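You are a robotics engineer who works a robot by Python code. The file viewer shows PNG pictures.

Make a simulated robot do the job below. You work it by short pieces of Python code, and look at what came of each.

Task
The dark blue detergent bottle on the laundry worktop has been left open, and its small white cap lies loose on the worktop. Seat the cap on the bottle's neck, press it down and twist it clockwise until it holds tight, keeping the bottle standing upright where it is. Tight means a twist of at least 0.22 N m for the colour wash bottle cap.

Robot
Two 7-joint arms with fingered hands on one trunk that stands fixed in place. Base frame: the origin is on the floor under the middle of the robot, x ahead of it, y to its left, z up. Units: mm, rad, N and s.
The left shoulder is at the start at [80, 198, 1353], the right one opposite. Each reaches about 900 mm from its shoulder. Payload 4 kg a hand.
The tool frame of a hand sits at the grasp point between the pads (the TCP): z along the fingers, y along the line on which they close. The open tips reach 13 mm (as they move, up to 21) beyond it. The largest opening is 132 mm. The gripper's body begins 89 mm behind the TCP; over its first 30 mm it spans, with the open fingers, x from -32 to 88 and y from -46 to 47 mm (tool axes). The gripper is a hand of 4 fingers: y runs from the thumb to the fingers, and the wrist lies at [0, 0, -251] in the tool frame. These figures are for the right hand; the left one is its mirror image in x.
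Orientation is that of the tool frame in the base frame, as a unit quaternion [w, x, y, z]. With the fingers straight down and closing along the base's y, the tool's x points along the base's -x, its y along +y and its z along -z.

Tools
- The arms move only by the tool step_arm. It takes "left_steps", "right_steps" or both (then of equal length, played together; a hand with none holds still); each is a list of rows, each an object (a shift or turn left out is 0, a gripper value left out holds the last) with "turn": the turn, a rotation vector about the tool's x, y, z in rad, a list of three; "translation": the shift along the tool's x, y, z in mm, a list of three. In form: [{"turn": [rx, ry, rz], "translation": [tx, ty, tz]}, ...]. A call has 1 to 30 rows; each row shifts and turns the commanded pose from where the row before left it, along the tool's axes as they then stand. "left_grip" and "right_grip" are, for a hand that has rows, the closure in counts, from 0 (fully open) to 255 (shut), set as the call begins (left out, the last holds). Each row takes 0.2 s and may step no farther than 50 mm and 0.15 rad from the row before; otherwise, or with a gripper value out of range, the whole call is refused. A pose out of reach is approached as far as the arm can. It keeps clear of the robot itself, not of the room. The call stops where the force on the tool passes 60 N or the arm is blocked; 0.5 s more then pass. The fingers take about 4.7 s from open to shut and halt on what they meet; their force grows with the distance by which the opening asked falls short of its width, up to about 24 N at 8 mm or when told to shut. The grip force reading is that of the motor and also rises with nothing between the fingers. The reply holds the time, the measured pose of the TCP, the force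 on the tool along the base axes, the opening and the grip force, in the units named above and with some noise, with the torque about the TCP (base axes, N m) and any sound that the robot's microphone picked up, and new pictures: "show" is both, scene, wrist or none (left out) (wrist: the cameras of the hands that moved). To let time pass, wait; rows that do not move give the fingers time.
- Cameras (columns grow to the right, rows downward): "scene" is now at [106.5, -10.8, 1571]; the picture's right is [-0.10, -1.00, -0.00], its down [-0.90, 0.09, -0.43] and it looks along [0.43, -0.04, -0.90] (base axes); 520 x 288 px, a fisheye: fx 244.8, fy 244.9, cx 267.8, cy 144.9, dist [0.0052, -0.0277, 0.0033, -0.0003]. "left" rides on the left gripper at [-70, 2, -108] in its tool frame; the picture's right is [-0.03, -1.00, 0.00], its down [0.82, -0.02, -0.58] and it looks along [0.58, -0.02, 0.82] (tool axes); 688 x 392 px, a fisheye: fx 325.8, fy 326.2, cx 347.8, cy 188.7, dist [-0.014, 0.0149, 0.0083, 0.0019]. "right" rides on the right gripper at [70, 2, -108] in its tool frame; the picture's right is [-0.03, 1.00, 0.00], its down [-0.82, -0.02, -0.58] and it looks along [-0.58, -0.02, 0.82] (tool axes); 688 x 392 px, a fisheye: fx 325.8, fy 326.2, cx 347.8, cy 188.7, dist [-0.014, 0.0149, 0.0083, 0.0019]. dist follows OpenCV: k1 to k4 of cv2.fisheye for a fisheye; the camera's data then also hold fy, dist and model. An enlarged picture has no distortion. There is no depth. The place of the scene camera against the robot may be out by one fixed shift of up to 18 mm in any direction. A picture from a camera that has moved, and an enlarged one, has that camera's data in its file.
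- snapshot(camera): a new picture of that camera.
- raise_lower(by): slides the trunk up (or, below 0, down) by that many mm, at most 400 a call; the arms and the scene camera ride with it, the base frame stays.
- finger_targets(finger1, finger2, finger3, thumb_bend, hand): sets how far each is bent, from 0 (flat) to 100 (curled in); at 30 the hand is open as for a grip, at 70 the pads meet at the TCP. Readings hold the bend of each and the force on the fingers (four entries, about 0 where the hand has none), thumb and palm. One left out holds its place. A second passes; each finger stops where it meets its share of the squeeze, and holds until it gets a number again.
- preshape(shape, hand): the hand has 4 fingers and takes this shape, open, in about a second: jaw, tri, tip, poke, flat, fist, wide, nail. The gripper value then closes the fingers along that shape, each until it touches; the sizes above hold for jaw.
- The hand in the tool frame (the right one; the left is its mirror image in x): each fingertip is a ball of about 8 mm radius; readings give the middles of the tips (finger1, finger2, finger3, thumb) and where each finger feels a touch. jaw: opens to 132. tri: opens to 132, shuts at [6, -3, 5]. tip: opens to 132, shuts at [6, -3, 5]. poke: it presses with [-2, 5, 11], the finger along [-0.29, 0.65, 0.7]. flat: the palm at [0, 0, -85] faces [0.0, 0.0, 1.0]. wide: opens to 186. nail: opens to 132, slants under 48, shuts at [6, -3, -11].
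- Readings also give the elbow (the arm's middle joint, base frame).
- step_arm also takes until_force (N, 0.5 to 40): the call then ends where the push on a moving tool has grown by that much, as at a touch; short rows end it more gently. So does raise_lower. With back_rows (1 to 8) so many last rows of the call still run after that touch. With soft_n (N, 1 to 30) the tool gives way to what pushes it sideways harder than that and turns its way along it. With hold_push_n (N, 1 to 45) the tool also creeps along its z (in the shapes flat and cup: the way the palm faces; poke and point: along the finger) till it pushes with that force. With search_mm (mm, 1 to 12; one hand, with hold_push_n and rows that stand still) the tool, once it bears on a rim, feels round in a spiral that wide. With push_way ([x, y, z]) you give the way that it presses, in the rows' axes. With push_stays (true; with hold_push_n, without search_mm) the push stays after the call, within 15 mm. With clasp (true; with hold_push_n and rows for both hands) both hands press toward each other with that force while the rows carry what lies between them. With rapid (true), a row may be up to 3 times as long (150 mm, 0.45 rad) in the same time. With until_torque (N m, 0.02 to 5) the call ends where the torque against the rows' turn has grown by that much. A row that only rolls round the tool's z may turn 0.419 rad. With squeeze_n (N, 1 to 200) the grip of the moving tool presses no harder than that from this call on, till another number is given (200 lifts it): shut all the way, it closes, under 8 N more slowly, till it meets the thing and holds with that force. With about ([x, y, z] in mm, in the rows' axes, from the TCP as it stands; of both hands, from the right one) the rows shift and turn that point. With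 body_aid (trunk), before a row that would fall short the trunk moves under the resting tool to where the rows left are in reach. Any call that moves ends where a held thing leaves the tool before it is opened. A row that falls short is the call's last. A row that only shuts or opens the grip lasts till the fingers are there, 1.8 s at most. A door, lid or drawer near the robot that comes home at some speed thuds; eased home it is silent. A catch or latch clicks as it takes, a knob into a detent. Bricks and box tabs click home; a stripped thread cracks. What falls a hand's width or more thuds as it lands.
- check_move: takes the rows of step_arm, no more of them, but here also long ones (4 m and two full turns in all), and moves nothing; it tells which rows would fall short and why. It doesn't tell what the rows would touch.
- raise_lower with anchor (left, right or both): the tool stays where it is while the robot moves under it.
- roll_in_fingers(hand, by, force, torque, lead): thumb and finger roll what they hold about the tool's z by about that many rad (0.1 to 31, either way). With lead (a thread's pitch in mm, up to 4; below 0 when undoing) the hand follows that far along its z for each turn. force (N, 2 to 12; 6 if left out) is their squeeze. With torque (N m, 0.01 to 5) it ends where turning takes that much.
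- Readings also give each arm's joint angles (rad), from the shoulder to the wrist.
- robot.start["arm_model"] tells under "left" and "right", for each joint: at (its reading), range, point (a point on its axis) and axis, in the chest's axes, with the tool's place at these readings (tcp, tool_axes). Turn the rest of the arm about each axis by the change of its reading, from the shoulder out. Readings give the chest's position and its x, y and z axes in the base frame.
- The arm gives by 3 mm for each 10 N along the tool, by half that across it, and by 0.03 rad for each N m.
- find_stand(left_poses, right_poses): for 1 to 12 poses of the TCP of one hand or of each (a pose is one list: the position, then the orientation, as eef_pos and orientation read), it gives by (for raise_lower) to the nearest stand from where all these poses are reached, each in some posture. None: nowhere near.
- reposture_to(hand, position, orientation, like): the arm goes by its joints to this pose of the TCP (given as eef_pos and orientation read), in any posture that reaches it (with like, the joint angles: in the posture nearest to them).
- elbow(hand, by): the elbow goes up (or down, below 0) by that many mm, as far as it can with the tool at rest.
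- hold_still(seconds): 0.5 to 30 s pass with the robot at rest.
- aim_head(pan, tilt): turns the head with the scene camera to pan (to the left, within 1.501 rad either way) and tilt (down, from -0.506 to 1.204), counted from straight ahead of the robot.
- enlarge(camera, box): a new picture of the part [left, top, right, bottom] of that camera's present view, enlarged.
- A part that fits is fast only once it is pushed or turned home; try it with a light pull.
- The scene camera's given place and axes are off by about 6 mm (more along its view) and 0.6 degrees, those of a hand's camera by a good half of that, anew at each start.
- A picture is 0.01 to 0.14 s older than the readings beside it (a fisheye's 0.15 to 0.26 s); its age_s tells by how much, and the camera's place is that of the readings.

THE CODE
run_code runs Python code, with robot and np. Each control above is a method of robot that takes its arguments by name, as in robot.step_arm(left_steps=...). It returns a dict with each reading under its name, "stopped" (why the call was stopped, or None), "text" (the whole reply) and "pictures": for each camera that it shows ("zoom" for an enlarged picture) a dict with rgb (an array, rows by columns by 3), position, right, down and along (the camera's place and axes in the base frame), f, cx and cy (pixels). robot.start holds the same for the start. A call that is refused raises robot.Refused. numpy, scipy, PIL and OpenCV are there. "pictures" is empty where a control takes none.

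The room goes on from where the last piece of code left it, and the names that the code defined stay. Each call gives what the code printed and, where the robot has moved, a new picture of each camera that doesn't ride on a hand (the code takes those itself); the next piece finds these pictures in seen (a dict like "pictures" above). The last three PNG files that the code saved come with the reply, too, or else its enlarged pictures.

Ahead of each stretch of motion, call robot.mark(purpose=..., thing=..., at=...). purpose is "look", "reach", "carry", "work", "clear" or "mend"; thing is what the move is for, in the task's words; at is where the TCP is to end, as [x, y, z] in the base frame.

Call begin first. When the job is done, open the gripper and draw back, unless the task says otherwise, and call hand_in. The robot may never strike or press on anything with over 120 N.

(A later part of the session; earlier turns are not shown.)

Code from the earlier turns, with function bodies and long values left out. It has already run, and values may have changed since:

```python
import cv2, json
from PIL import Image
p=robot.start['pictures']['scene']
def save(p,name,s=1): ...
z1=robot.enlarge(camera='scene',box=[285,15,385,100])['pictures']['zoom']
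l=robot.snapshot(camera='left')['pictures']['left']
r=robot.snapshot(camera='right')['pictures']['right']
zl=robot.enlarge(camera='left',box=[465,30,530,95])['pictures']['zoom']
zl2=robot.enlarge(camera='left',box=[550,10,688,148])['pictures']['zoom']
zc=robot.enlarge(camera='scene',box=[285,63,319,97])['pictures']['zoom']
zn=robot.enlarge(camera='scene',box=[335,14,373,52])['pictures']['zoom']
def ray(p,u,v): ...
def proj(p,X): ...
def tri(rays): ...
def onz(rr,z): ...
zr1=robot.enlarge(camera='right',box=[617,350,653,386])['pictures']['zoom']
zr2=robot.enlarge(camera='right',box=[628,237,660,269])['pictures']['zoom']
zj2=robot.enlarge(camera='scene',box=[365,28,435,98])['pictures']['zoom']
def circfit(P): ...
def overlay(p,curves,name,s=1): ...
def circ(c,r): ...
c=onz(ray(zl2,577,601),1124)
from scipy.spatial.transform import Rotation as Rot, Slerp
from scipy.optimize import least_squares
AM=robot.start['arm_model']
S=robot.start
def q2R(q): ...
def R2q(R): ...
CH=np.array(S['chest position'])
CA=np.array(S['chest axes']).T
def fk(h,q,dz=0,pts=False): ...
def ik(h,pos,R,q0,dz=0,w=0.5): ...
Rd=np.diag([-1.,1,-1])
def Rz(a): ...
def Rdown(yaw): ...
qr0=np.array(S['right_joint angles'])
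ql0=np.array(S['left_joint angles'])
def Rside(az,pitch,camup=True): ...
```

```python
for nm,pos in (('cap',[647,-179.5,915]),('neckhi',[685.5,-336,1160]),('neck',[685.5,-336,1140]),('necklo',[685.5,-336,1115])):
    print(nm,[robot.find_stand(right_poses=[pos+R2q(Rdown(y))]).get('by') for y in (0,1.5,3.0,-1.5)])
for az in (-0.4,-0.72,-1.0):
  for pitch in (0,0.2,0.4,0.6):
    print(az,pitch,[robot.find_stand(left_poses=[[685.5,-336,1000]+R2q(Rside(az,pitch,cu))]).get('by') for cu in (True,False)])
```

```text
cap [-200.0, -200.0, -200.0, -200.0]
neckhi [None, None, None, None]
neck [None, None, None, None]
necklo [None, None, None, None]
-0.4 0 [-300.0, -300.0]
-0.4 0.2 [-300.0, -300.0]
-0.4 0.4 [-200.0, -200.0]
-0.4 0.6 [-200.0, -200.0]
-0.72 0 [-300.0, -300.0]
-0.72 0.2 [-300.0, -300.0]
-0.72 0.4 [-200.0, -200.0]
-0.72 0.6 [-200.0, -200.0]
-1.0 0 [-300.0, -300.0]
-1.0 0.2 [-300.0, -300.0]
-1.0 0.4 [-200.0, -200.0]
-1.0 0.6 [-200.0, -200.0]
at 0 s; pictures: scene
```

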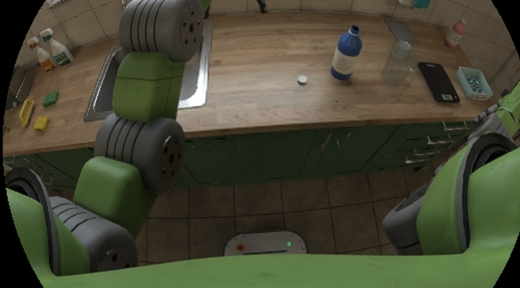

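```python
def pose(S,h): return np.array(S[h+'_eef_pos'],float),q2R(S[h+'_orientation'])
def rows_from(poses,p0,R0):
    rows=[]
    for p1,R1 in poses:
        rows.append({'translation':[float(x) for x in R0.T@(np.array(p1)-p0)],'turn':[float(x) for x in Rot.from_matrix(R0.T@R1).as_rotvec()]})
        p0,R0=np.array(p1,float),R1
    return rows
pr,Rr=pose(S,'right');pl,Rl=pose(S,'left')
for z in (1115,1140,1160):
    print(z,robot.check_move(right_steps=rows_from([([685.5,-336,z],Rdown(0))],pr,Rr))['text'])
print(robot.check_move(right_steps=rows_from([([480,-400,1100],Rdown(1)),([647,-180,1000],Rdown(2.5)),([647,-180,915],Rdown(2.5)),([647,-180,1150],Rdown(2.5)),([685.5,-336,1150],Rdown(2.5)),([685.5,-336,1115],Rdown(2.5))],pr,Rr))['text'])
for pitch in (0,0.2,0.4):
  print(pitch,robot.check_move(left_steps=rows_from([([685.5,-336,1000],Rside(-0.72,pitch))],pl,Rl))['text'])
```

```text
1115 every row is in reach
right fingertips at the last pose, as now bent (base frame): [[665.0, -259.0, 1111.0], [701.0, -259.0, 1111.0], [701.0, -407.0, 1111.0], [665.0, -407.0, 1111.0]]
1140 every row is in reach
right fingertips at the last pose, as now bent (base frame): [[665.0, -259.0, 1136.0], [701.0, -259.0, 1136.0], [701.0, -407.0, 1136.0], [665.0, -407.0, 1136.0]]
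1160 every row is in reach
right fingertips at the last pose, as now bent (base frame): [[665.0, -259.0, 1156.0], [701.0, -259.0, 1156.0], [701.0, -407.0, 1156.0], [665.0, -407.0, 1156.0]]
right hand would fall short: row 1 (row 1: joint 3, 6 at its end (1 is at the shoulder); short by 46.0 mm and 0.122 rad; another posture of the arm reaches the last pose; with body_aid the robot looks for a place from which the rows are in reach)
right fingertips at the last pose, as now bent (base frame): [[654.0, -403.0, 1112.0], [625.0, -382.0, 1111.0], [713.0, -263.0, 1111.0], [742.0, -285.0, 1111.0]]
0 left hand would fall short: row 1 (row 1: the arm can't take that pose from this posture; short by 33.0 mm and 0.122 rad; the last pose is in reach with the trunk moved by -150.0 mm; with body_aid the robot looks for a place from which the rows are in reach)
left fingertips at the last pose, as now bent (base frame): [[736.0, -283.0, 1019.0], [736.0, -283.0, 983.0], [639.0, -394.0, 983.0], [639.0, -394.0, 1019.0]]
0.2 left hand would fall short: row 1 (row 1: joint 5 at its end (1 is at the shoulder); short by 70.0 mm and 0.262 rad; another posture of the arm reaches the last pose; with body_aid the robot looks for a place from which the rows are in reach)
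left fingertips at the last pose, as now bent (base frame): [[739.0, -285.0, 1018.0], [734.0, -280.0, 982.0], [636.0, -392.0, 982.0], [641.0, -396.0, 1018.0]]
0.4 left hand would fall short: row 1 (row 1: joint 5 at its end (1 is at the shoulder); short by 61.0 mm and 0.192 rad; another posture of the arm reaches the last pose; with body_aid the robot looks for a place from which the rows are in reach)
left fingertips at the last pose, as now bent (base frame): [[741.0, -287.0, 1016.0], [731.0, -278.0, 982.0], [633.0, -389.0, 982.0], [644.0, -398.0, 1016.0]]
at 0 s; pictures: scene
```

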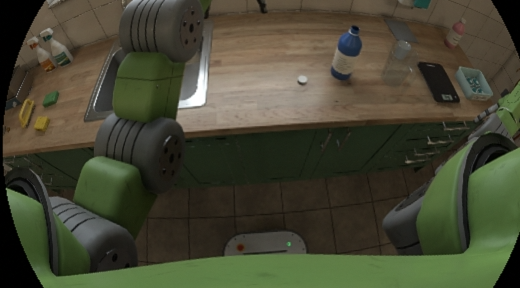

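```python
import time
t0=time.time()
sh=np.array([80,-196.])
print('right, fingers down: rows = TCP z rel (dz=0); cols radius')
rads=[400,450,500,530,560,590,620,640,660]
print('     ',rads)
for z in (880,915,960,1000,1050,1100,1150,1200,1250,1300):
    out=[]
    for rr_ in rads:
        q,e,a=ik('right',np.array([80+rr_,-196,z]),Rdown(0),np.array([0,1.1,0,0.9,2.0,2.6,0.3]),0,w=0.2)
        out.append('%5.1f'%(e+200*a))
    print(z,' '.join(out))
print(time.time()-t0)
```

```text
right, fingers down: rows = TCP z rel (dz=0); cols radius
      [400, 450, 500, 530, 560, 590, 620, 640, 660]
880   0.0   0.0   0.0   0.0   0.0   0.0  10.0  27.3  44.9
915   0.0   0.0   0.0   0.0   0.0   0.0   0.0  17.3  34.8
960   0.0   0.0   0.0   0.0   0.0   0.0   0.0   7.1  24.6
1000   0.0   0.0   0.0   0.0   0.0   0.0   0.0   0.5  17.9
1050   3.5   0.0   0.0   0.0   0.0   0.0   0.0   0.0  12.7
1100  47.5   3.7   0.0   0.0   0.0   0.0   0.0   0.0  10.9
1150  86.2  32.7   0.0   0.0   0.0   0.0   0.0   0.0  12.5
1200  91.8  51.4  16.8   5.2   0.0   0.0   0.0   0.1  17.4
1250 126.5  83.5  44.6  33.1  13.8   0.0   0.0   8.5  25.7
1300 157.2 112.0  71.2  59.1  37.1   0.0   3.2  20.3  37.2
2.6040451526641846
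at 0 s; pictures: none, as the robot has not moved
```

```python
for dz in (0,-40,-80):
  for az in (-0.3,-0.5,-0.72,-0.9,-1.1):
    for pitch in (0.15,0.3,0.45):
        q,e,a=ik('left',np.array([685.5,-336,1010]),Rside(az,pitch,False),np.array([-0.7,0.9,0.1,0.7,2.2,0.7,1.5]),dz,w=0.2)
        if e+200*a<1: print(dz,az,pitch,q,round(e+200*a,1))
```

```text
0 -0.5 0.3 [-0.817  0.915 -0.128  0.66   2.014  0.412  2.557] 0.0
0 -0.5 0.45 [-0.81   0.924 -0.045  0.635  2.377  0.572  2.123] 0.0
0 -0.72 0.3 [-0.726  0.753  0.455  0.077  2.754  0.018  1.951] 0.0
0 -0.9 0.15 [-0.647  0.886  0.136  0.185  2.349 -0.375  2.488] 0.0
-40 -0.3 0.3 [-0.891  1.017 -0.124  0.589  1.784  0.714  2.678] 0.0
-40 -0.3 0.45 [-0.878  1.049 -0.08   0.573  2.058  0.812  2.375] 0.0
-40 -0.5 0.15 [-0.822  0.855 -0.126  0.784  1.766  0.385  2.786] 0.0
-40 -0.5 0.3 [-0.817  0.821 -0.008  0.794  2.269  0.532  2.216] 0.0
-40 -0.5 0.45 [-0.81   0.856  0.06   0.741  2.461  0.713  1.942] 0.0
-40 -0.72 0.15 [-0.726  0.622  0.426  0.389  2.766  0.02   1.937] 0.0
-40 -0.9 0.15 [-0.647  0.724  0.526  0.035  2.128 -0.326  2.694] 0.0
-40 -1.1 0.15 [-0.567  1.041  0.117  0.035  2.075 -0.651  2.829] 0.0
-40 -1.1 0.3 [-0.574  1.481 -0.4    0.035  1.923 -0.592  2.894] 0.0
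-80 -0.3 0.15 [-0.899  0.945 -0.1    0.704  1.62   0.708  2.78 ] 0.0
-80 -0.3 0.3 [-0.891  0.937 -0.027  0.731  1.944  0.803  2.421] 0.0
-80 -0.3 0.45 [-0.878  0.986  0.02   0.677  2.136  0.926  2.191] 0.0
-80 -0.5 0.15 [-0.822  0.787 -0.027  0.895  2.085  0.46   2.405] 0.0
-80 -0.5 0.3 [-0.817  0.778  0.085  0.866  2.376  0.645  2.029] 0.0
-80 -0.5 0.45 [-0.81   0.832  0.135  0.804  2.492  0.833  1.826] 0.0
-80 -0.72 0.15 [-0.726  0.564  0.753  0.12   2.778  0.021  1.925] 0.0
at 0 s; pictures: none, as the robot has not moved
```

```python
def ease(n,a=0.2):
    # trapezoid velocity profile, n samples in (0,1]
    t=(np.arange(n)+0.5)/n
    v=np.minimum(1,np.minimum(t/a,(1-t)/a)); v=0.25+0.75*v
    s=np.cumsum(v);return s/s[-1]
def bez(P,t):
    P=[np.array(x,float) for x in P]
    while len(P)>1: P=[(1-t)*a+t*b for a,b in zip(P[:-1],P[1:])]
    return P[0]
def lim(rows): return max(np.linalg.norm(x['translation']) for x in rows),max(np.linalg.norm(x['turn']) for x in rows),len(rows)
def show(S,hs=('right',)):
    print('t',S['time'],'stopped',S['stopped'])
    for h in hs:
        for k in ('eef_pos','orientation','wrist_force','torque','finger_gap','grip_force','finger forces','fingertips','joint angles'):
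            print(' ',h,k,S.get(h+'_'+k))
B=np.array([685.5,-336]);CAP=np.array([647,-179.5])
path=[(bez([pr,[480,-215,1060],[647,-179.5,1025]],t),Rdown(3.1*t)) for t in ease(26)]
rows=rows_from(path,pr,Rr);print(lim(rows))
for P_,R_ in path[::2]: print(P_,'bottle %.0f jug %.0f rad %.0f'%(np.linalg.norm(P_[:2]-B),np.linalg.norm(P_[:2]-[660,-555]),np.linalg.norm(P_[:2]-sh)))
print(robot.check_move(right_steps=rows)['text'])
more=[([647,-179.5,918],Rdown(3.1)),([650,-200,1155],Rdown(3.0)),([685.5,-336,1155],Rdown(2.8)),([685.5,-336,1120],Rdown(2.8))]
print(robot.check_move(right_steps=rows_from(path+more,pr,Rr))['text'])
for dz in (0,-30,-50,-70):
  for az in (-0.4,-0.5,-0.6):
    for pitch in (0.2,0.3):
        q,e,a=ik('left',np.array([685.5+15*np.cos(az),-336+15*np.sin(az),985]),Rside(az,pitch),np.array([-0.7,0.9,0.1,0.7,2.2,0.7,-1]),dz,w=0.2)
        print(dz,az,pitch,q,round(e+200*a,1))
```

```text
(np.float64(44.26498275702994), np.float64(0.1402348847324927), 26)
[ 340.396 -746.167 1099.418] bottle 536 jug 372 rad 609
[ 354.495 -694.811 1095.483] bottle 488 jug 336 rad 569
[ 376.361 -620.67  1089.493] bottle 420 jug 291 rad 518
[ 403.151 -538.661 1082.332] bottle 348 jug 257 rad 471
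[ 430.321 -465.025 1075.263] bottle 286 jug 247 rad 442
[ 457.871 -399.763 1068.286] bottle 236 jug 255 rad 429
[ 485.8   -342.875 1061.4  ] bottle 200 jug 274 rad 432
[ 514.109 -294.361 1054.606] bottle 176 jug 299 rad 445
[ 542.798 -254.22  1047.904] bottle 164 jug 323 rad 466
[ 571.867 -222.454 1041.293] bottle 161 jug 344 rad 493
[ 601.316 -199.061 1034.774] bottle 161 jug 361 rad 521
[ 625.955 -186.042 1029.453] bottle 161 jug 371 rad 546
[ 642.138 -180.643 1026.021] bottle 161 jug 375 rad 562
every row is in reach
right fingertips at the last pose, as now bent (base frame): [[660.0, -252.0, 1021.0], [624.0, -250.0, 1021.0], [630.0, -103.0, 1021.0], [666.0, -104.0, 1021.0]]
every row is in reach
right fingertips at the last pose, as now bent (base frame): [[675.0, -409.0, 1117.0], [641.0, -397.0, 1117.0], [691.0, -258.0, 1116.0], [725.0, -270.0, 1117.0]]
0 -0.4 0.2 [-0.831  1.087 -0.212  0.329  1.173  0.457  0.292] 30.2
0 -0.4 0.3 [-0.83   1.118 -0.212  0.329  1.474  0.433  0.017] 23.3
0 -0.5 0.2 [-0.802  1.08  -0.212  0.329  1.02   0.352  0.461] 21.7
0 -0.5 0.3 [-0.802  1.112 -0.212  0.329  1.425  0.313  0.085] 14.6
0 -0.6 0.2 [-0.769  1.075 -0.212  0.329  0.726  0.253  0.767] 16.0
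0 -0.6 0.3 [-0.769  1.108 -0.212  0.329  1.305  0.183  0.228] 8.7
-30 -0.4 0.2 [-0.84   1.122 -0.212  0.329  1.227  0.485  0.217] 14.2
-30 -0.4 0.3 [-0.839  1.157 -0.212  0.329  1.535  0.47  -0.07 ] 8.3
-30 -0.5 0.2 [-0.81   1.115 -0.212  0.329  1.095  0.371  0.373] 5.3
-30 -0.5 0.3 [-0.809  1.101 -0.196  0.409  1.669  0.347 -0.187] 0.0
-30 -0.6 0.2 [-0.774  1.064 -0.205  0.414  1.009  0.225  0.492] 0.0
-30 -0.6 0.3 [-0.772  0.983 -0.126  0.54   2.178  0.242 -0.688] 0.0
-50 -0.4 0.2 [-0.846  1.147 -0.212  0.329  1.267  0.506  0.161] 4.2
-50 -0.4 0.3 [-0.844  1.122 -0.185  0.418  1.69   0.506 -0.261] 0.0
-50 -0.5 0.2 [-0.812  1.014 -0.175  0.538  1.533  0.354 -0.079] 0.0
-50 -0.5 0.3 [-0.809  0.971 -0.096  0.586  2.056  0.413 -0.63 ] 0.0
-50 -0.6 0.2 [-0.774  0.949 -0.155  0.638  1.871  0.21  -0.376] 0.0
-50 -0.6 0.3 [-0.772  0.884  0.011  0.595  2.42   0.32  -0.977] 0.0
-70 -0.4 0.2 [-0.849  1.038 -0.157  0.532  1.574  0.513 -0.183] 0.0
-70 -0.4 0.3 [-0.844  1.007 -0.092  0.576  1.929  0.565 -0.561] 0.0
-70 -0.5 0.2 [-0.812  0.936 -0.11   0.663  1.857  0.382 -0.434] 0.0
-70 -0.5 0.3 [-0.809  0.906 -0.009  0.649  2.204  0.474 -0.823] 0.0
-70 -0.6 0.2 [-0.774  0.866 -0.04   0.693  2.223  0.262 -0.762] 0.0
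-70 -0.6 0.3 [-0.772  0.835  0.084  0.646  2.529  0.393 -1.13 ] 0.0
at 0 s; pictures: scene
```

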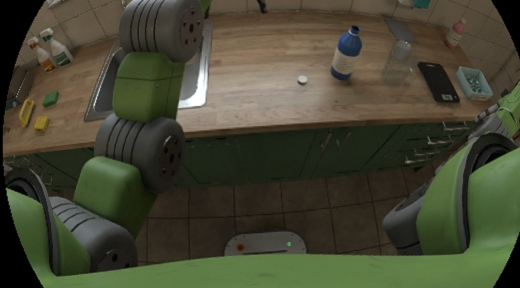

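```python
robot.mark(purpose='reach',thing='small white cap',at=[647,-179.5,918])
S=robot.step_arm(right_steps=rows,right_grip=140,show='both')
show(S,('right','left'));print(S['chest position'])
r1=S['pictures']['right'];S1=S
save(r1,'r1.png',2);save(S['pictures']['scene'],'s1.png',3)
print(proj(r1,[647,-179.5,918.5]))
```

```text
t 6.5 stopped None
  right eef_pos [645.7, -177.3, 1025.6]
  right orientation [0.001, 1.0, -0.02, -0.001]
  right wrist_force [0.1, -0.2, -0.3]
  right torque [-0.02, 0.01, -0.03]
  right finger_gap 58.9
  right grip_force 0.0
  right finger forces [0.0, 0.0, 0.1, 0.0, 0.1, 0.1]
  right fingertips [[18.4, 38.5, 5.1], [-17.7, 37.2, 5.2], [-18.1, -37.1, 5.0], [18.3, -37.1, 4.6]]
  right joint angles [-0.038, 0.555, 1.007, 0.248, 2.314, 2.276, -2.318]
  left eef_pos [656.0, 26.8, 1225.8]
  left orientation [-0.001, 0.0, 1.0, 0.001]
  left wrist_force [0.0, 0.1, 0.0]
  left torque [-0.01, -0.02, -0.02]
  left finger_gap 132.2
  left grip_force 0.1
  left finger forces [0.0, 0.0, 0.1, 0.0, 0.0, 0.0]
  left fingertips [[-18.3, 73.8, 4.8], [18.0, 74.5, 5.3], [17.6, -73.9, 5.2], [-17.7, -73.3, 4.8]]
  left joint angles [-0.29, 1.23, 0.686, 0.086, 2.019, 2.667, -2.403]
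[5.5, -0.7, 1350.0]
[[350.938  87.968]]
at 7 s; pictures: scene, r1.png, s1.png
```

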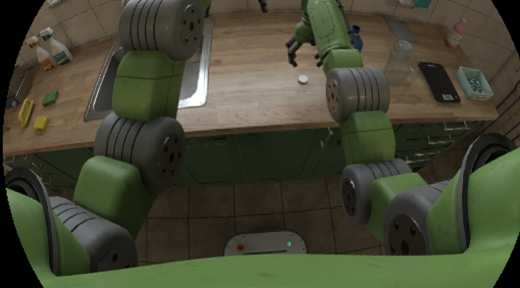

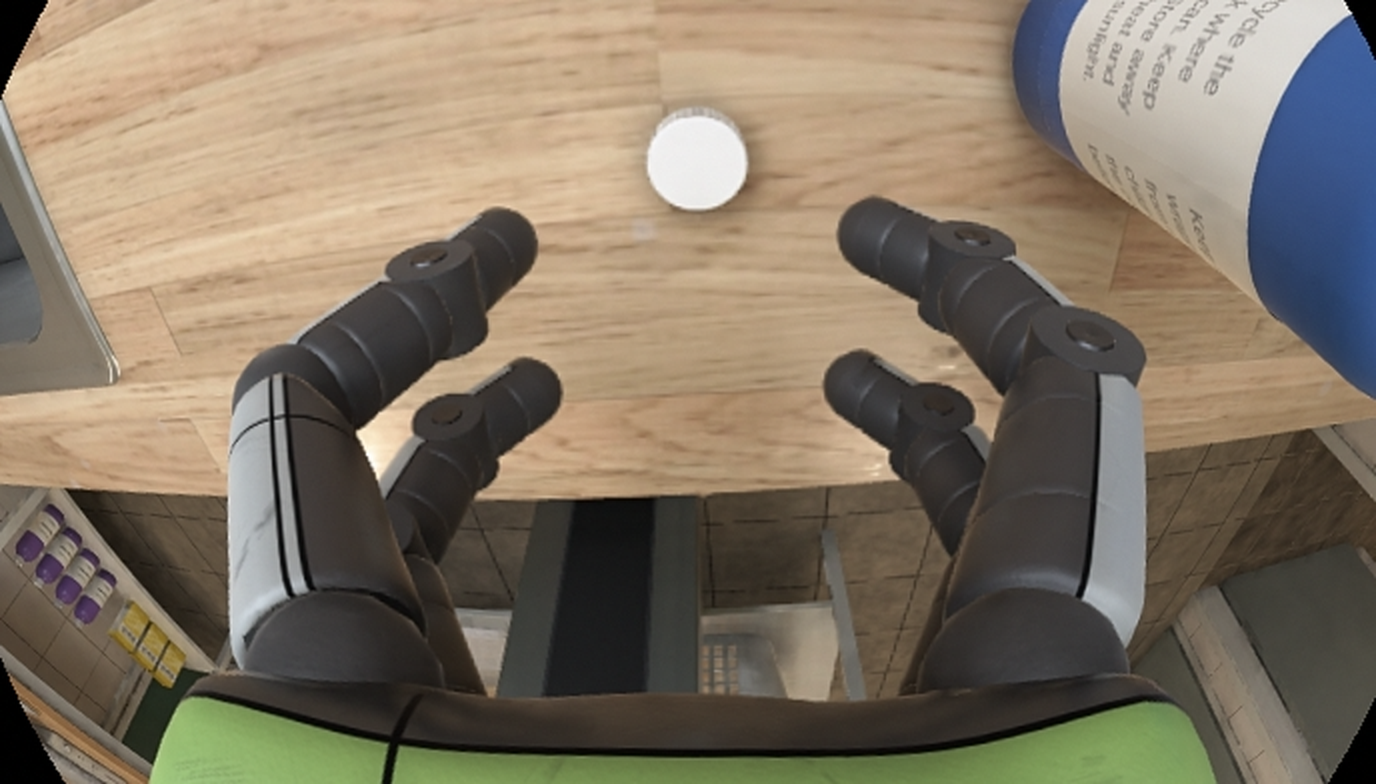

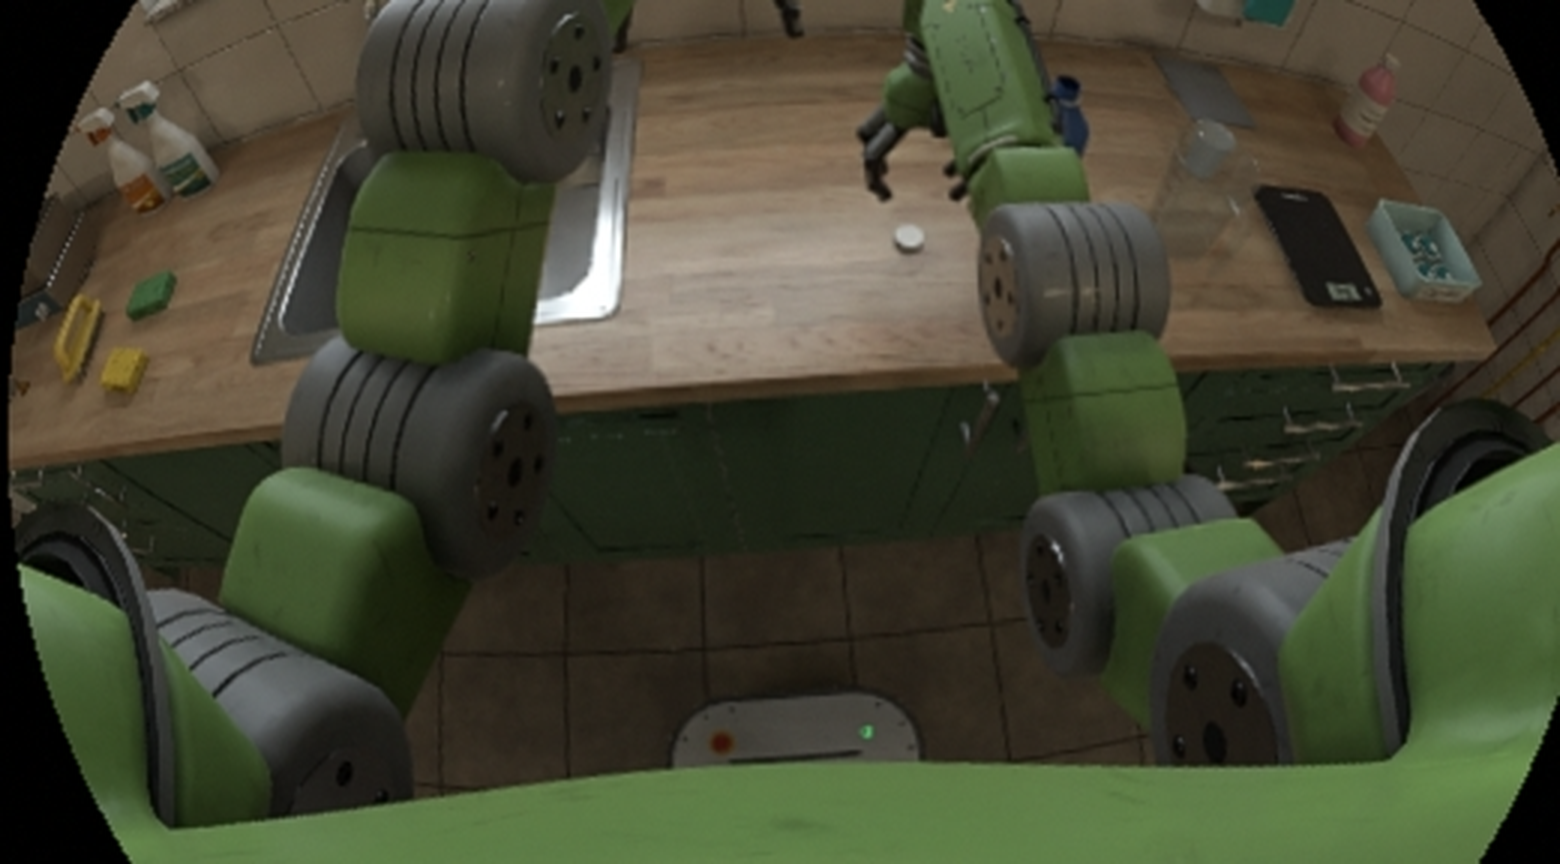

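```python
za=robot.enlarge(camera='right',box=[299,31,399,131])['pictures']['zoom'];save(za,'za.png')
S=robot.raise_lower(by=-65)
show(S,('right','left'));print(S['chest position']);S2=S
r2=robot.snapshot(camera='right')['pictures']['right']
P_,R_=pose(S,'right')
tips=[P_+R_@np.array(t) for t in [[18,37.4,5],[-18,37.4,5],[-18,-37.4,5],[18,-37.4,5]]]
def ballc(p,c,r):
    d=c-np.array(p['position']);L=np.linalg.norm(d);d/=L
    a=np.cross(d,[0.3,0.5,0.8]);a/=np.linalg.norm(a);b=np.cross(d,a)
    t=np.linspace(0,2*np.pi,49);rr=r*np.sqrt(1-(r/L)**2)
    return c-d*r*r/L+rr*(np.outer(np.cos(t),a)+np.outer(np.sin(t),b))
overlay(r2,[ballc(r2,t,8) for t in tips],'r2.png',2)
u,v=proj(r2,[650,-178.5,918.5])[0]
zb=robot.enlarge(camera='right',box=[int(u-60),int(v-60),int(u+60),int(v+60)])['pictures']['zoom'];save(zb,'zb.png')
```

```text
t 7.9 stopped None
  right eef_pos [645.8, -176.6, 962.1]
  right orientation [0.001, 1.0, -0.02, -0.001]
  right wrist_force [-0.1, 0.6, 0.1]
  right torque [0.02, -0.04, 0.0]
  right finger_gap 58.9
  right grip_force 0.1
  right finger forces [0.0, 0.0, 0.0, 0.1, 0.1, 0.0]
  right fingertips [[18.4, 38.5, 5.1], [-17.7, 37.2, 5.2], [-18.1, -37.1, 5.0], [18.3, -37.1, 4.6]]
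  right joint angles [-0.038, 0.546, 0.962, 0.319, 2.293, 2.306, -2.337]
  left eef_pos [656.7, 27.1, 1162.6]
  left orientation [-0.001, 0.0, 1.0, 0.001]
  left wrist_force [0.7, 0.7, -1.0]
  left torque [0.01, 0.02, 0.02]
  left finger_gap 132.2
  left grip_force 0.0
  left finger forces [0.0, 0.0, 0.0, 0.0, 0.1, 0.0]
  left fingertips [[-18.3, 73.8, 4.8], [18.0, 74.5, 5.3], [17.6, -73.9, 5.2], [-17.7, -73.3, 4.8]]
  left joint angles [-0.29, 1.21, 0.695, 0.098, 2.019, 2.669, -2.403]
[5.0, -0.6, 1290.7]
at 8 s; pictures: scene, za.png, r2.png, zb.png
```

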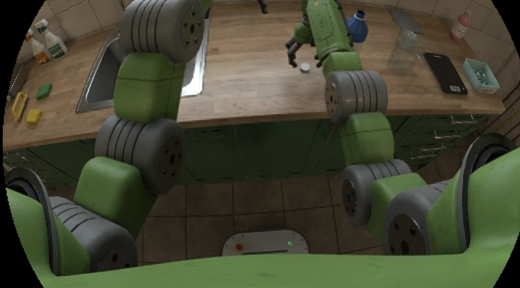

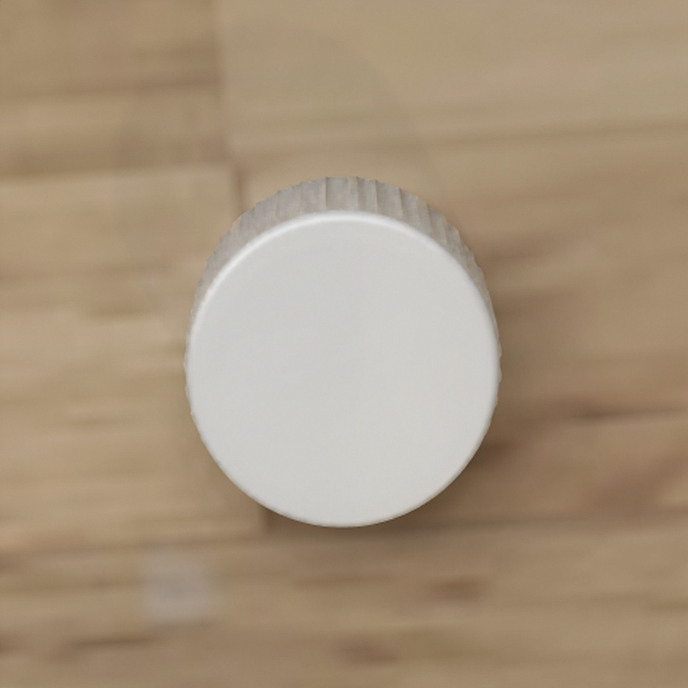

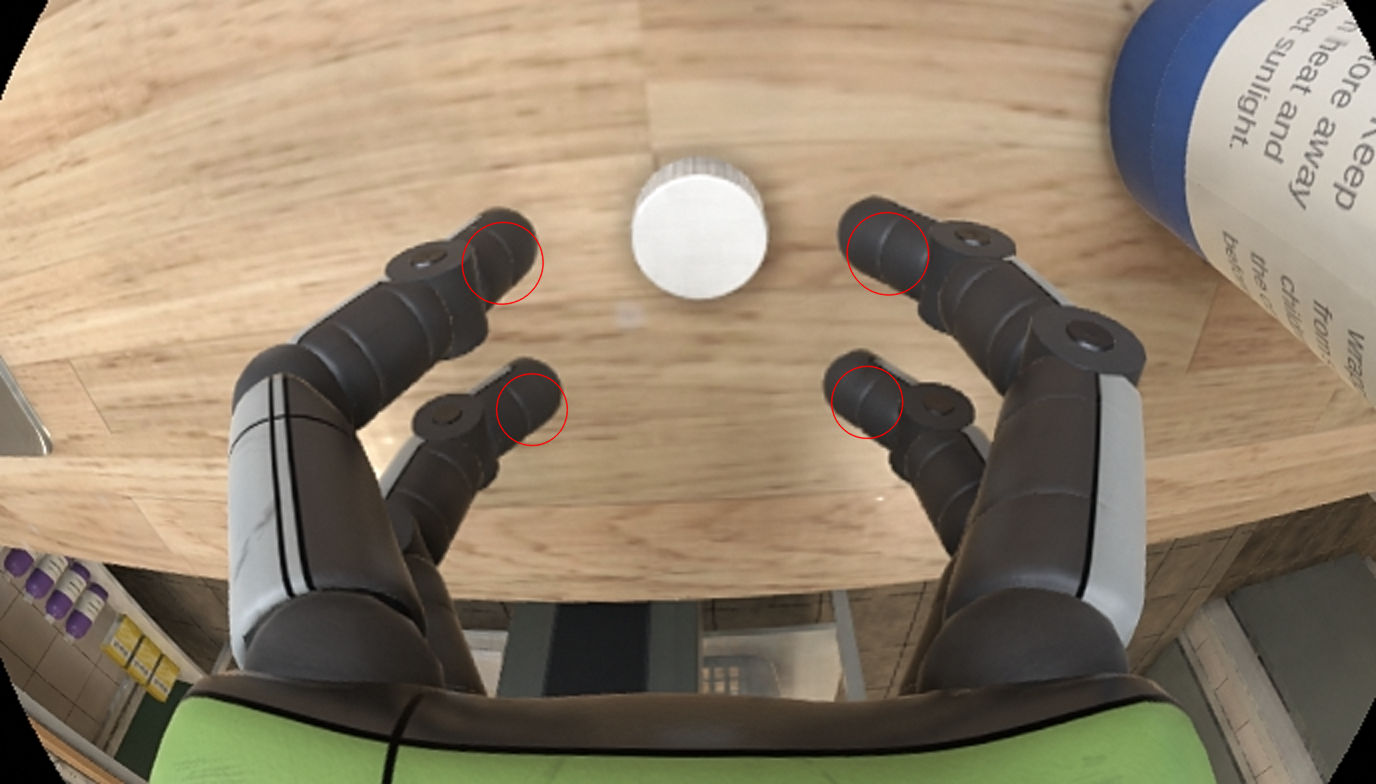

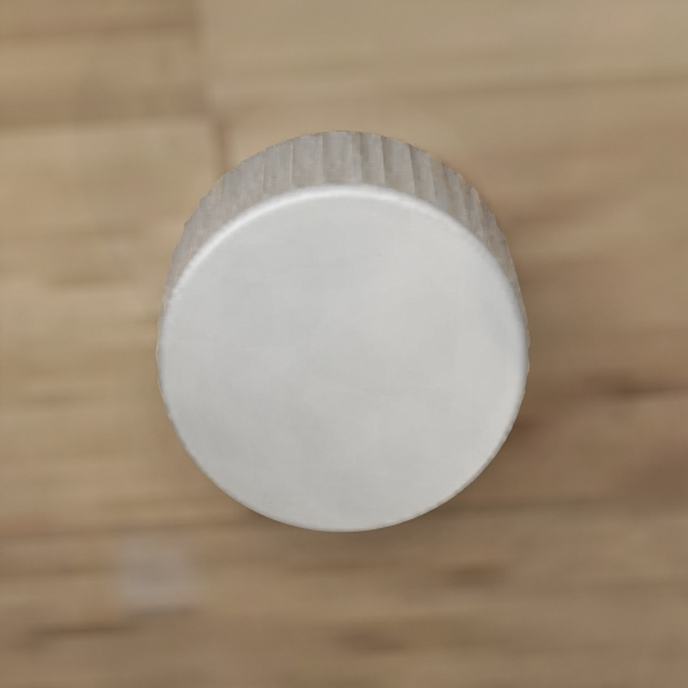

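```python
ims=[];ztips=[]
for t in tips:
    u,v=proj(r2,t)[0]
    z=robot.enlarge(camera='right',box=[int(u-40),int(v-44),int(u+40),int(v+36)])['pictures']['zoom'];ztips.append(z)
    ims.append(z['rgb'])
Image.fromarray(np.vstack([np.hstack([ims[3],ims[0]]),np.hstack([ims[2],ims[1]])])).save('tips.png')
for zz in (914,917,920,923):
    print(zz,circfit([onz(ray(za,*q),zz) for q in [(186,370),(501,370),(343,527),(343,209)]]),circfit([onz(ray(zb,*q),zz) for q in [(158,358),(529,358),(343,532),(343,182)]]))
for zz in (898,900,902,904):
    print(zz,onz(ray(za,343,177),zz),onz(ray(zb,343,131),zz))
for z in (r1,r2,za,zb): print(z['position'])
print(R_.T@(r2['position']-P_), R_.T@r2['right'],R_.T@r2['down'],R_.T@r2['along'])
```

```text
914 (array([ 649.828, -178.451]), np.float64(17.443246615977817)) (array([ 648.112, -178.014]), np.float64(17.66345284473))
917 (array([ 650.725, -178.493]), np.float64(17.204516050984278)) (array([ 649.4  , -178.066]), np.float64(17.32223997586345))
920 (array([ 651.622, -178.535]), np.float64(16.96578548598814)) (array([ 650.689, -178.118]), np.float64(16.981027106997796))
923 (array([ 652.52 , -178.576]), np.float64(16.727054920972215)) (array([ 651.977, -178.17 ]), np.float64(16.639814238151132))
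898 [ 667.082 -179.586  898.   ] [ 665.638 -179.204  898.   ]
900 [ 667.493 -179.603  900.   ] [ 666.212 -179.221  900.   ]
902 [ 667.904 -179.619  902.   ] [ 666.786 -179.239  902.   ]
904 [ 668.314 -179.635  904.   ] [ 667.36  -179.256  904.   ]
[ 715.4 -181.5 1133.2]
[ 714.8 -180.7 1069.3]
[ 715.4 -181.5 1133.2]
[ 714.8 -180.7 1069.3]
[  68.899    1.557 -107.332] [-0.026  1.    -0.002] [-0.816 -0.022 -0.577] [-0.577 -0.014  0.817]
at 8 s; pictures: tips.png
```

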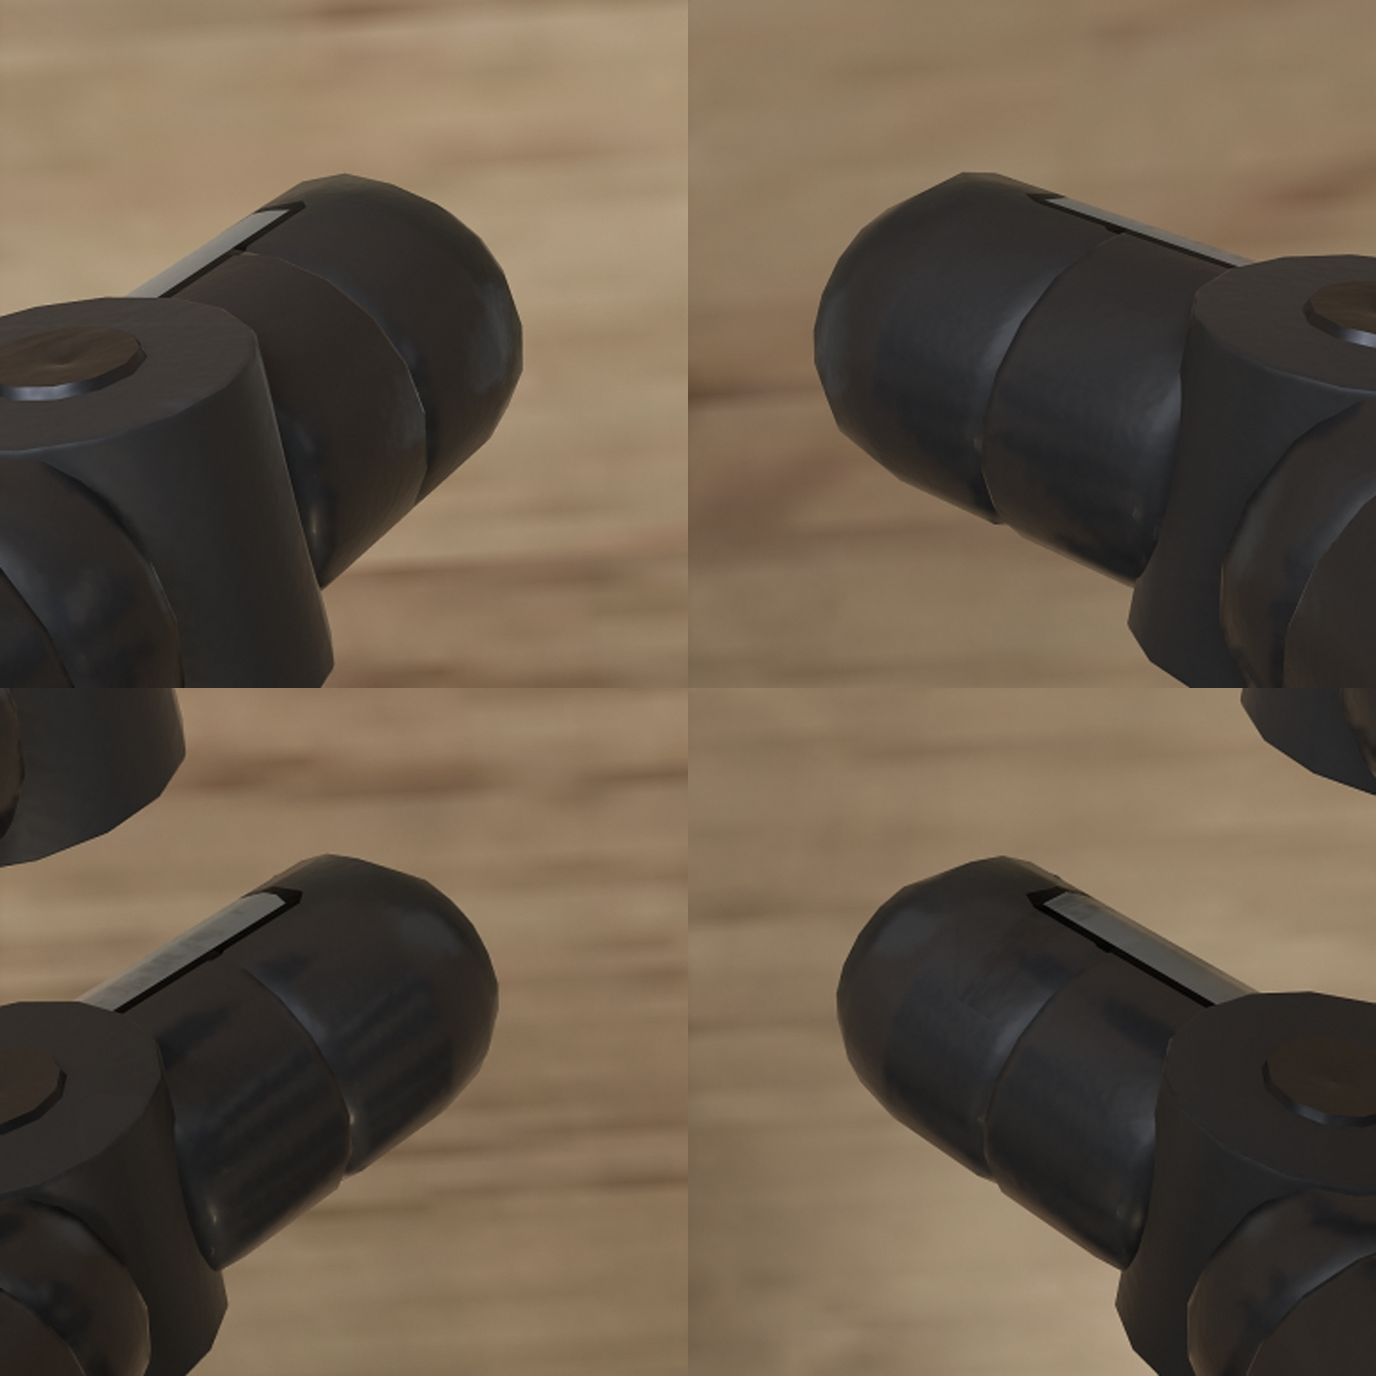

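```python
tp={3:[(345,174),(400,186),(460,222),(492,255),(515,305),(522,365),(490,435)],
0:[(x-688,y) for x,y in [(965,173),(905,200),(850,245),(822,295),(814,340),(838,425)]],
2:[(x,y-688) for x,y in [(330,854),(375,858),(428,880),(478,930),(498,990),(490,1040),(468,1083)]],
1:[(x-688,y-688) for x,y in [(1003,856),(960,862),(905,883),(858,930),(836,990),(846,1045),(868,1085)]]}
# nominal camera in the tool frame
offs=[]
for Sx,px in ((robot.start,r),(S1,r1),(S2,r2)):
    a,b=pose(Sx,'right');offs.append(b.T@(px['position']-a))
print(offs)
CT=np.array(offs[1]);CR=R_.T@np.c_[r2['right'],r2['down'],r2['along']]
def corr(p,x):
    M=np.c_[p['right'],p['down'],p['along']]
    q=dict(p);q['position']=np.array(p['position'])+M@x[:3]
    M2=M@Rot.from_rotvec(x[3:6]).as_matrix()
    q['right'],q['down'],q['along']=M2.T;return q
def intool(p):
    q=dict(p);q['position']=CT;q['right'],q['down'],q['along']=CR.T;return q
TT=np.array([[18,37.4,5],[-18,37.4,5],[-18,-37.4,5],[18,-37.4,5]])
def res(x):
    e=[]
    for i in range(4):
        c=corr(intool(ztips[i]),x[:6])
        for q in tp[i]:
            o,d=ray(c,*q);e.append((np.linalg.norm(np.cross(TT[i]-o,d))-x[16])/0.4)
    C=x[12:15];rc=x[15]
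    for pic,cx,pts,sg in ((za,x[:6],[(186,370),(501,370),(343,527),(343,209)],0.6),(zb,x[:6],[(158,358),(529,358),(343,532),(343,182)],0.6)):
        for q in pts: e.append((np.linalg.norm(onz(ray(corr(pic,cx),*q),C[2])-C)-rc)/sg)
    for pic,cx,q,X in ((zl,x[6:12],(331,388),C),(zr2,x[:6],(347,361),C),(zl2,x[6:12],(577,601),x[17:20]),(zr1,x[:6],(344,406),x[17:20])):
        o,d=ray(corr(pic,cx),*q);e+=list(np.cross(X-o,d)/1.0)
    e+=list(x[:3]/2.5)+list(x[3:6]/0.005)+list(x[6:9]/2.5)+list(x[9:12]/0.005)+[(x[16]-8)/0.3]
    return np.array(e)
x0=np.r_[np.zeros(12),648,-179,919,17,8,685,-336,1122]
s=least_squares(res,x0);X=s.x;sd=np.sqrt(np.diag(np.linalg.inv(s.jac.T@s.jac)))
print(X,sd,s.cost,sep='\n')
XR,XL=X[:6].copy(),X[6:12].copy()
for zz in (896,898,900,902,904):
    print(zz,[np.linalg.norm(onz(ray(corr(a,XR),*q),zz)[:2]-X[12:14]) for a,q in ((za,(343,177)),(zb,(343,131)),(zr2,(230,253)))])
print('top edge in zr2',np.linalg.norm(onz(ray(corr(zr2,XR),318,322),X[14])[:2]-X[12:14]))
```

```text
[array([  70.4  ,    1.818, -109.197]), array([  69.601,    1.629, -107.733]), array([  68.899,    1.557, -107.332])]
[   0.823    3.286   -1.044   -0.004    0.003    0.       1.545   -0.221
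   -1.088    0.001    0.003    0.001  649.147 -179.543  925.194   16.773
    8.06   687.547 -333.642 1127.511]
[0.332 0.522 0.696 0.003 0.002 0.002 1.914 1.871 1.954 0.004 0.004 0.005
 0.671 0.343 1.883 0.279 0.134 1.777 2.288 1.641]
3.940241017305533
896 [np.float64(13.922756377516514), np.float64(12.28438964579656), np.float64(13.592496858946202)]
898 [np.float64(14.340974949947986), np.float64(12.86643773327926), np.float64(9.191727043229552)]
900 [np.float64(14.759244480198547), np.float64(13.448527221328927), np.float64(4.918806349913003)]
902 [np.float64(15.177560755318689), np.float64(14.030652957192308), np.float64(1.9688576567610905)]
904 [np.float64(15.59592001391353), np.float64(14.612810608893186), np.float64(4.851090571321537)]
top edge in zr2 17.46578588618415
at 8 s; pictures: none, as the robot has not moved
```

```python
P_,R_=pose(S,'right');P_=np.array([645.5,-176.8,961.9])
tgt=np.array([648.7,-179.5,928.])
poses=[(P_+(tgt-P_)*np.array([min(1,1.5*t),min(1,1.5*t),t]),R_) for t in np.linspace(0,1,8)[1:]]
poses+=[(tgt-[0,0,k],R_) for k in range(1,15)]
rows=rows_from(poses,P_,R_)+[{'translation':[0,0,-2.0]}]
S=robot.step_arm(right_steps=rows,until_force=3,back_rows=1,show='wrist')
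print(S['text']);S3=S
save(S['pictures']['right'],'r3.png',2)
l3=robot.snapshot(camera='left')['pictures']['left']
u,v=proj(l3,[649,-179.5,920])[0]
save(robot.enlarge(camera='left',box=[int(u-45),int(v-45),int(u+45),int(v+45)])['pictures']['zoom'],'l3.png')
```

```text
time: 11.6
left_eef_pos: [656.6, 27.0, 1160.4]
left_orientation: [-0.001, 0.0, 1.0, 0.001]
left_wrist_force: [0.2, 0.8, 0.2]
left_torque: [0.03, 0.03, 0.03]
left_finger_gap: 132.2
left_grip_force: 0.1
left_shape: jaw
left_bend: [30.0, 30.0, 30.0, 30.0]
left_finger forces: [0.1, 0.0, 0.0, 0.0, 0.1, 0.0]
left_fingertips: [[-18.3, 73.8, 4.8], [18.0, 74.5, 5.3], [17.6, -73.9, 5.2], [-17.7, -73.3, 4.8]]
left_joint angles: [-0.29, 1.21, 0.693, 0.099, 2.019, 2.667, -2.403]
left_elbow: [373.0, 109.1, 1321.5]
right_eef_pos: [648.8, -180.5, 927.3]
right_orientation: [0.001, 1.0, -0.021, -0.001]
right_wrist_force: [0.6, 0.4, 1.0]
right_torque: [0.01, -0.03, -0.02]
right_finger_gap: 59.2
right_grip_force: 0.1
right_shape: jaw
right_bend: [52.0, 52.0, 52.0, 52.0]
right_finger forces: [0.1, 0.0, 0.0, 0.0, 0.1, 0.0]
right_fingertips: [[18.4, 38.5, 5.1], [-17.7, 37.2, 5.2], [-18.4, -37.7, 4.8], [18.3, -37.1, 4.6]]
right_joint angles: [-0.033, 0.545, 0.864, 0.363, 2.354, 2.211, -2.281]
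right_elbow: [334.8, -188.4, 1154.0]
right joints allow a turn about the tool's z of: [5.585, -0.698]
a touch in row 13; it went on from row 22
trunk travel left (down, up): [-700.0, 140.0]
chest position: [4.2, -0.1, 1289.9]
chest axes: [[1.0, 0.0, -0.0039], [0.0, 1.0, 0.0005], [0.0039, -0.0005, 1.0]]
head pan, tilt: [-0.096, 1.119]
at 12 s; pictures: scene, r3.png, l3.png
```

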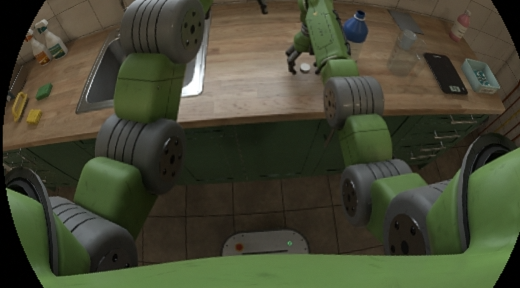

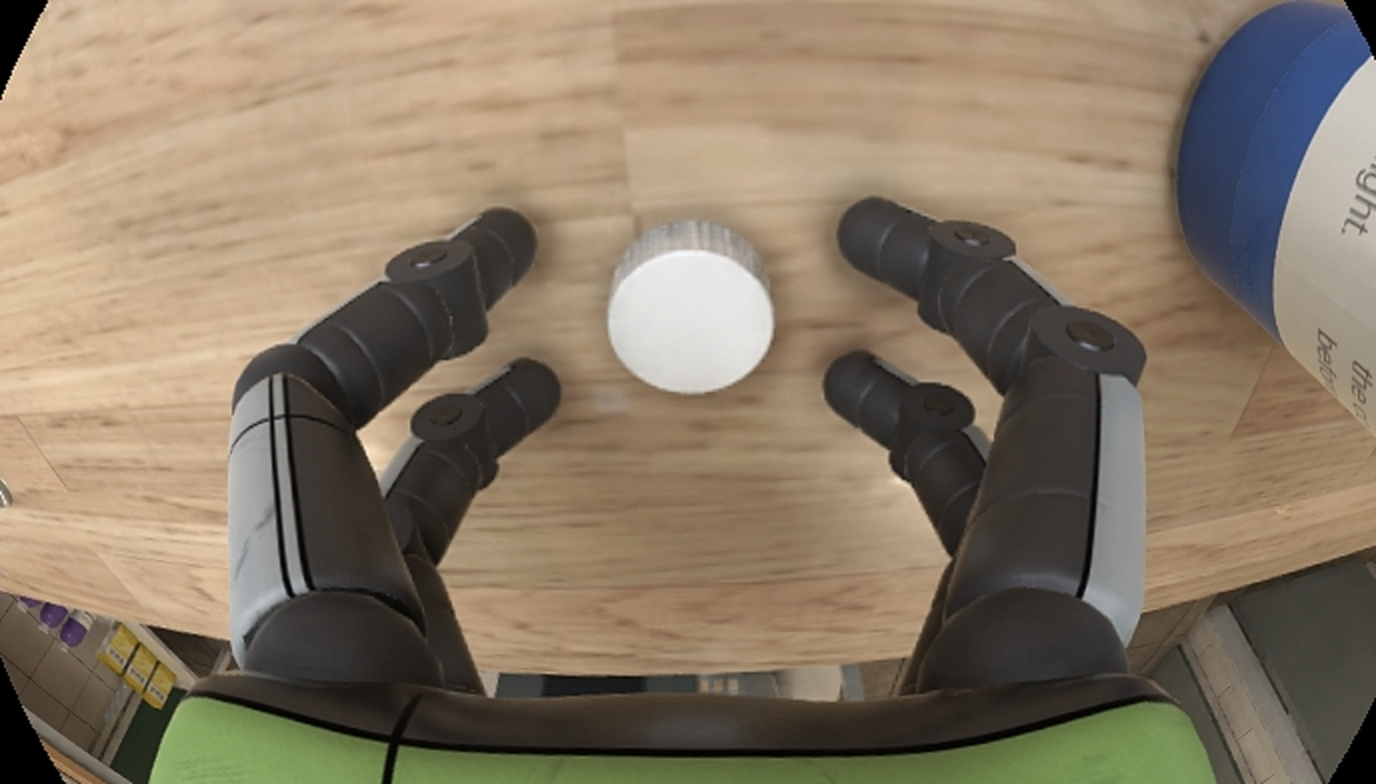

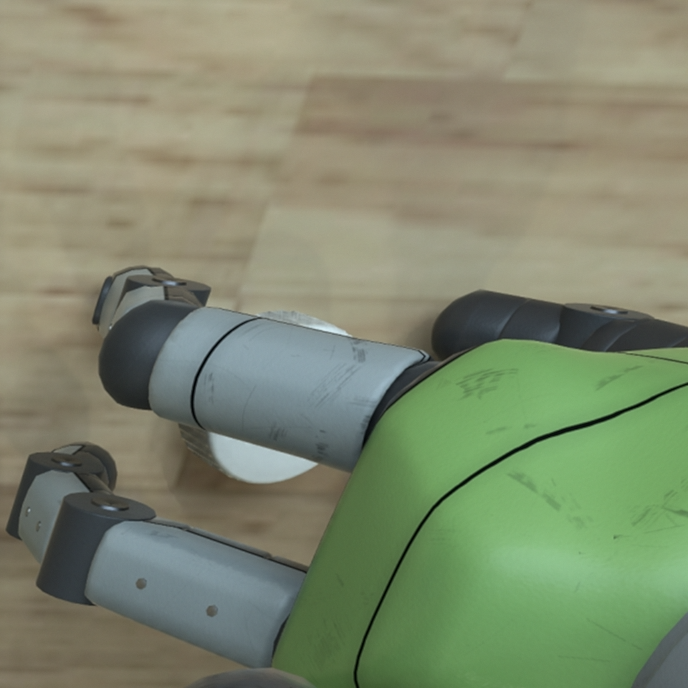

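```python
S=robot.step_arm(right_steps=[{'translation':[0,0,0]}],right_grip=255,squeeze_n=16,show='wrist')
show(S);S4=S
print([l for l in S['text'].split('\n') if 'touch' in l or 'hold' in l or 'sound' in l])
save(S['pictures']['right'],'r4.png',2)
z4=robot.enlarge(camera='right',box=[265,75,425,235])['pictures']['zoom'];save(z4,'z4.png')
```

```text
t 14.2 stopped None
  right eef_pos [648.7, -180.4, 927.2]
  right orientation [0.001, 1.0, -0.02, -0.001]
  right wrist_force [0.3, 0.0, 0.6]
  right torque [0.03, 0.03, -0.02]
  right finger_gap 11.0
  right grip_force 16.0
  right finger forces [15.4, 14.2, 13.8, 0.0, 12.3, 0.0]
  right fingertips [[18.4, 10.2, 3.9], [-18.6, 11.0, 4.3], [-17.8, -11.0, 3.8], [19.3, -9.7, 3.3]]
  right joint angles [-0.033, 0.545, 0.864, 0.363, 2.354, 2.211, -2.281]
['right_touch: [[15.1, 7.8, 4.2], [-14.1, 7.3, 3.9], [-14.1, -8.2, 3.9], [14.5, -7.5, 3.5]]']
at 14 s; pictures: scene, r4.png, z4.png
```

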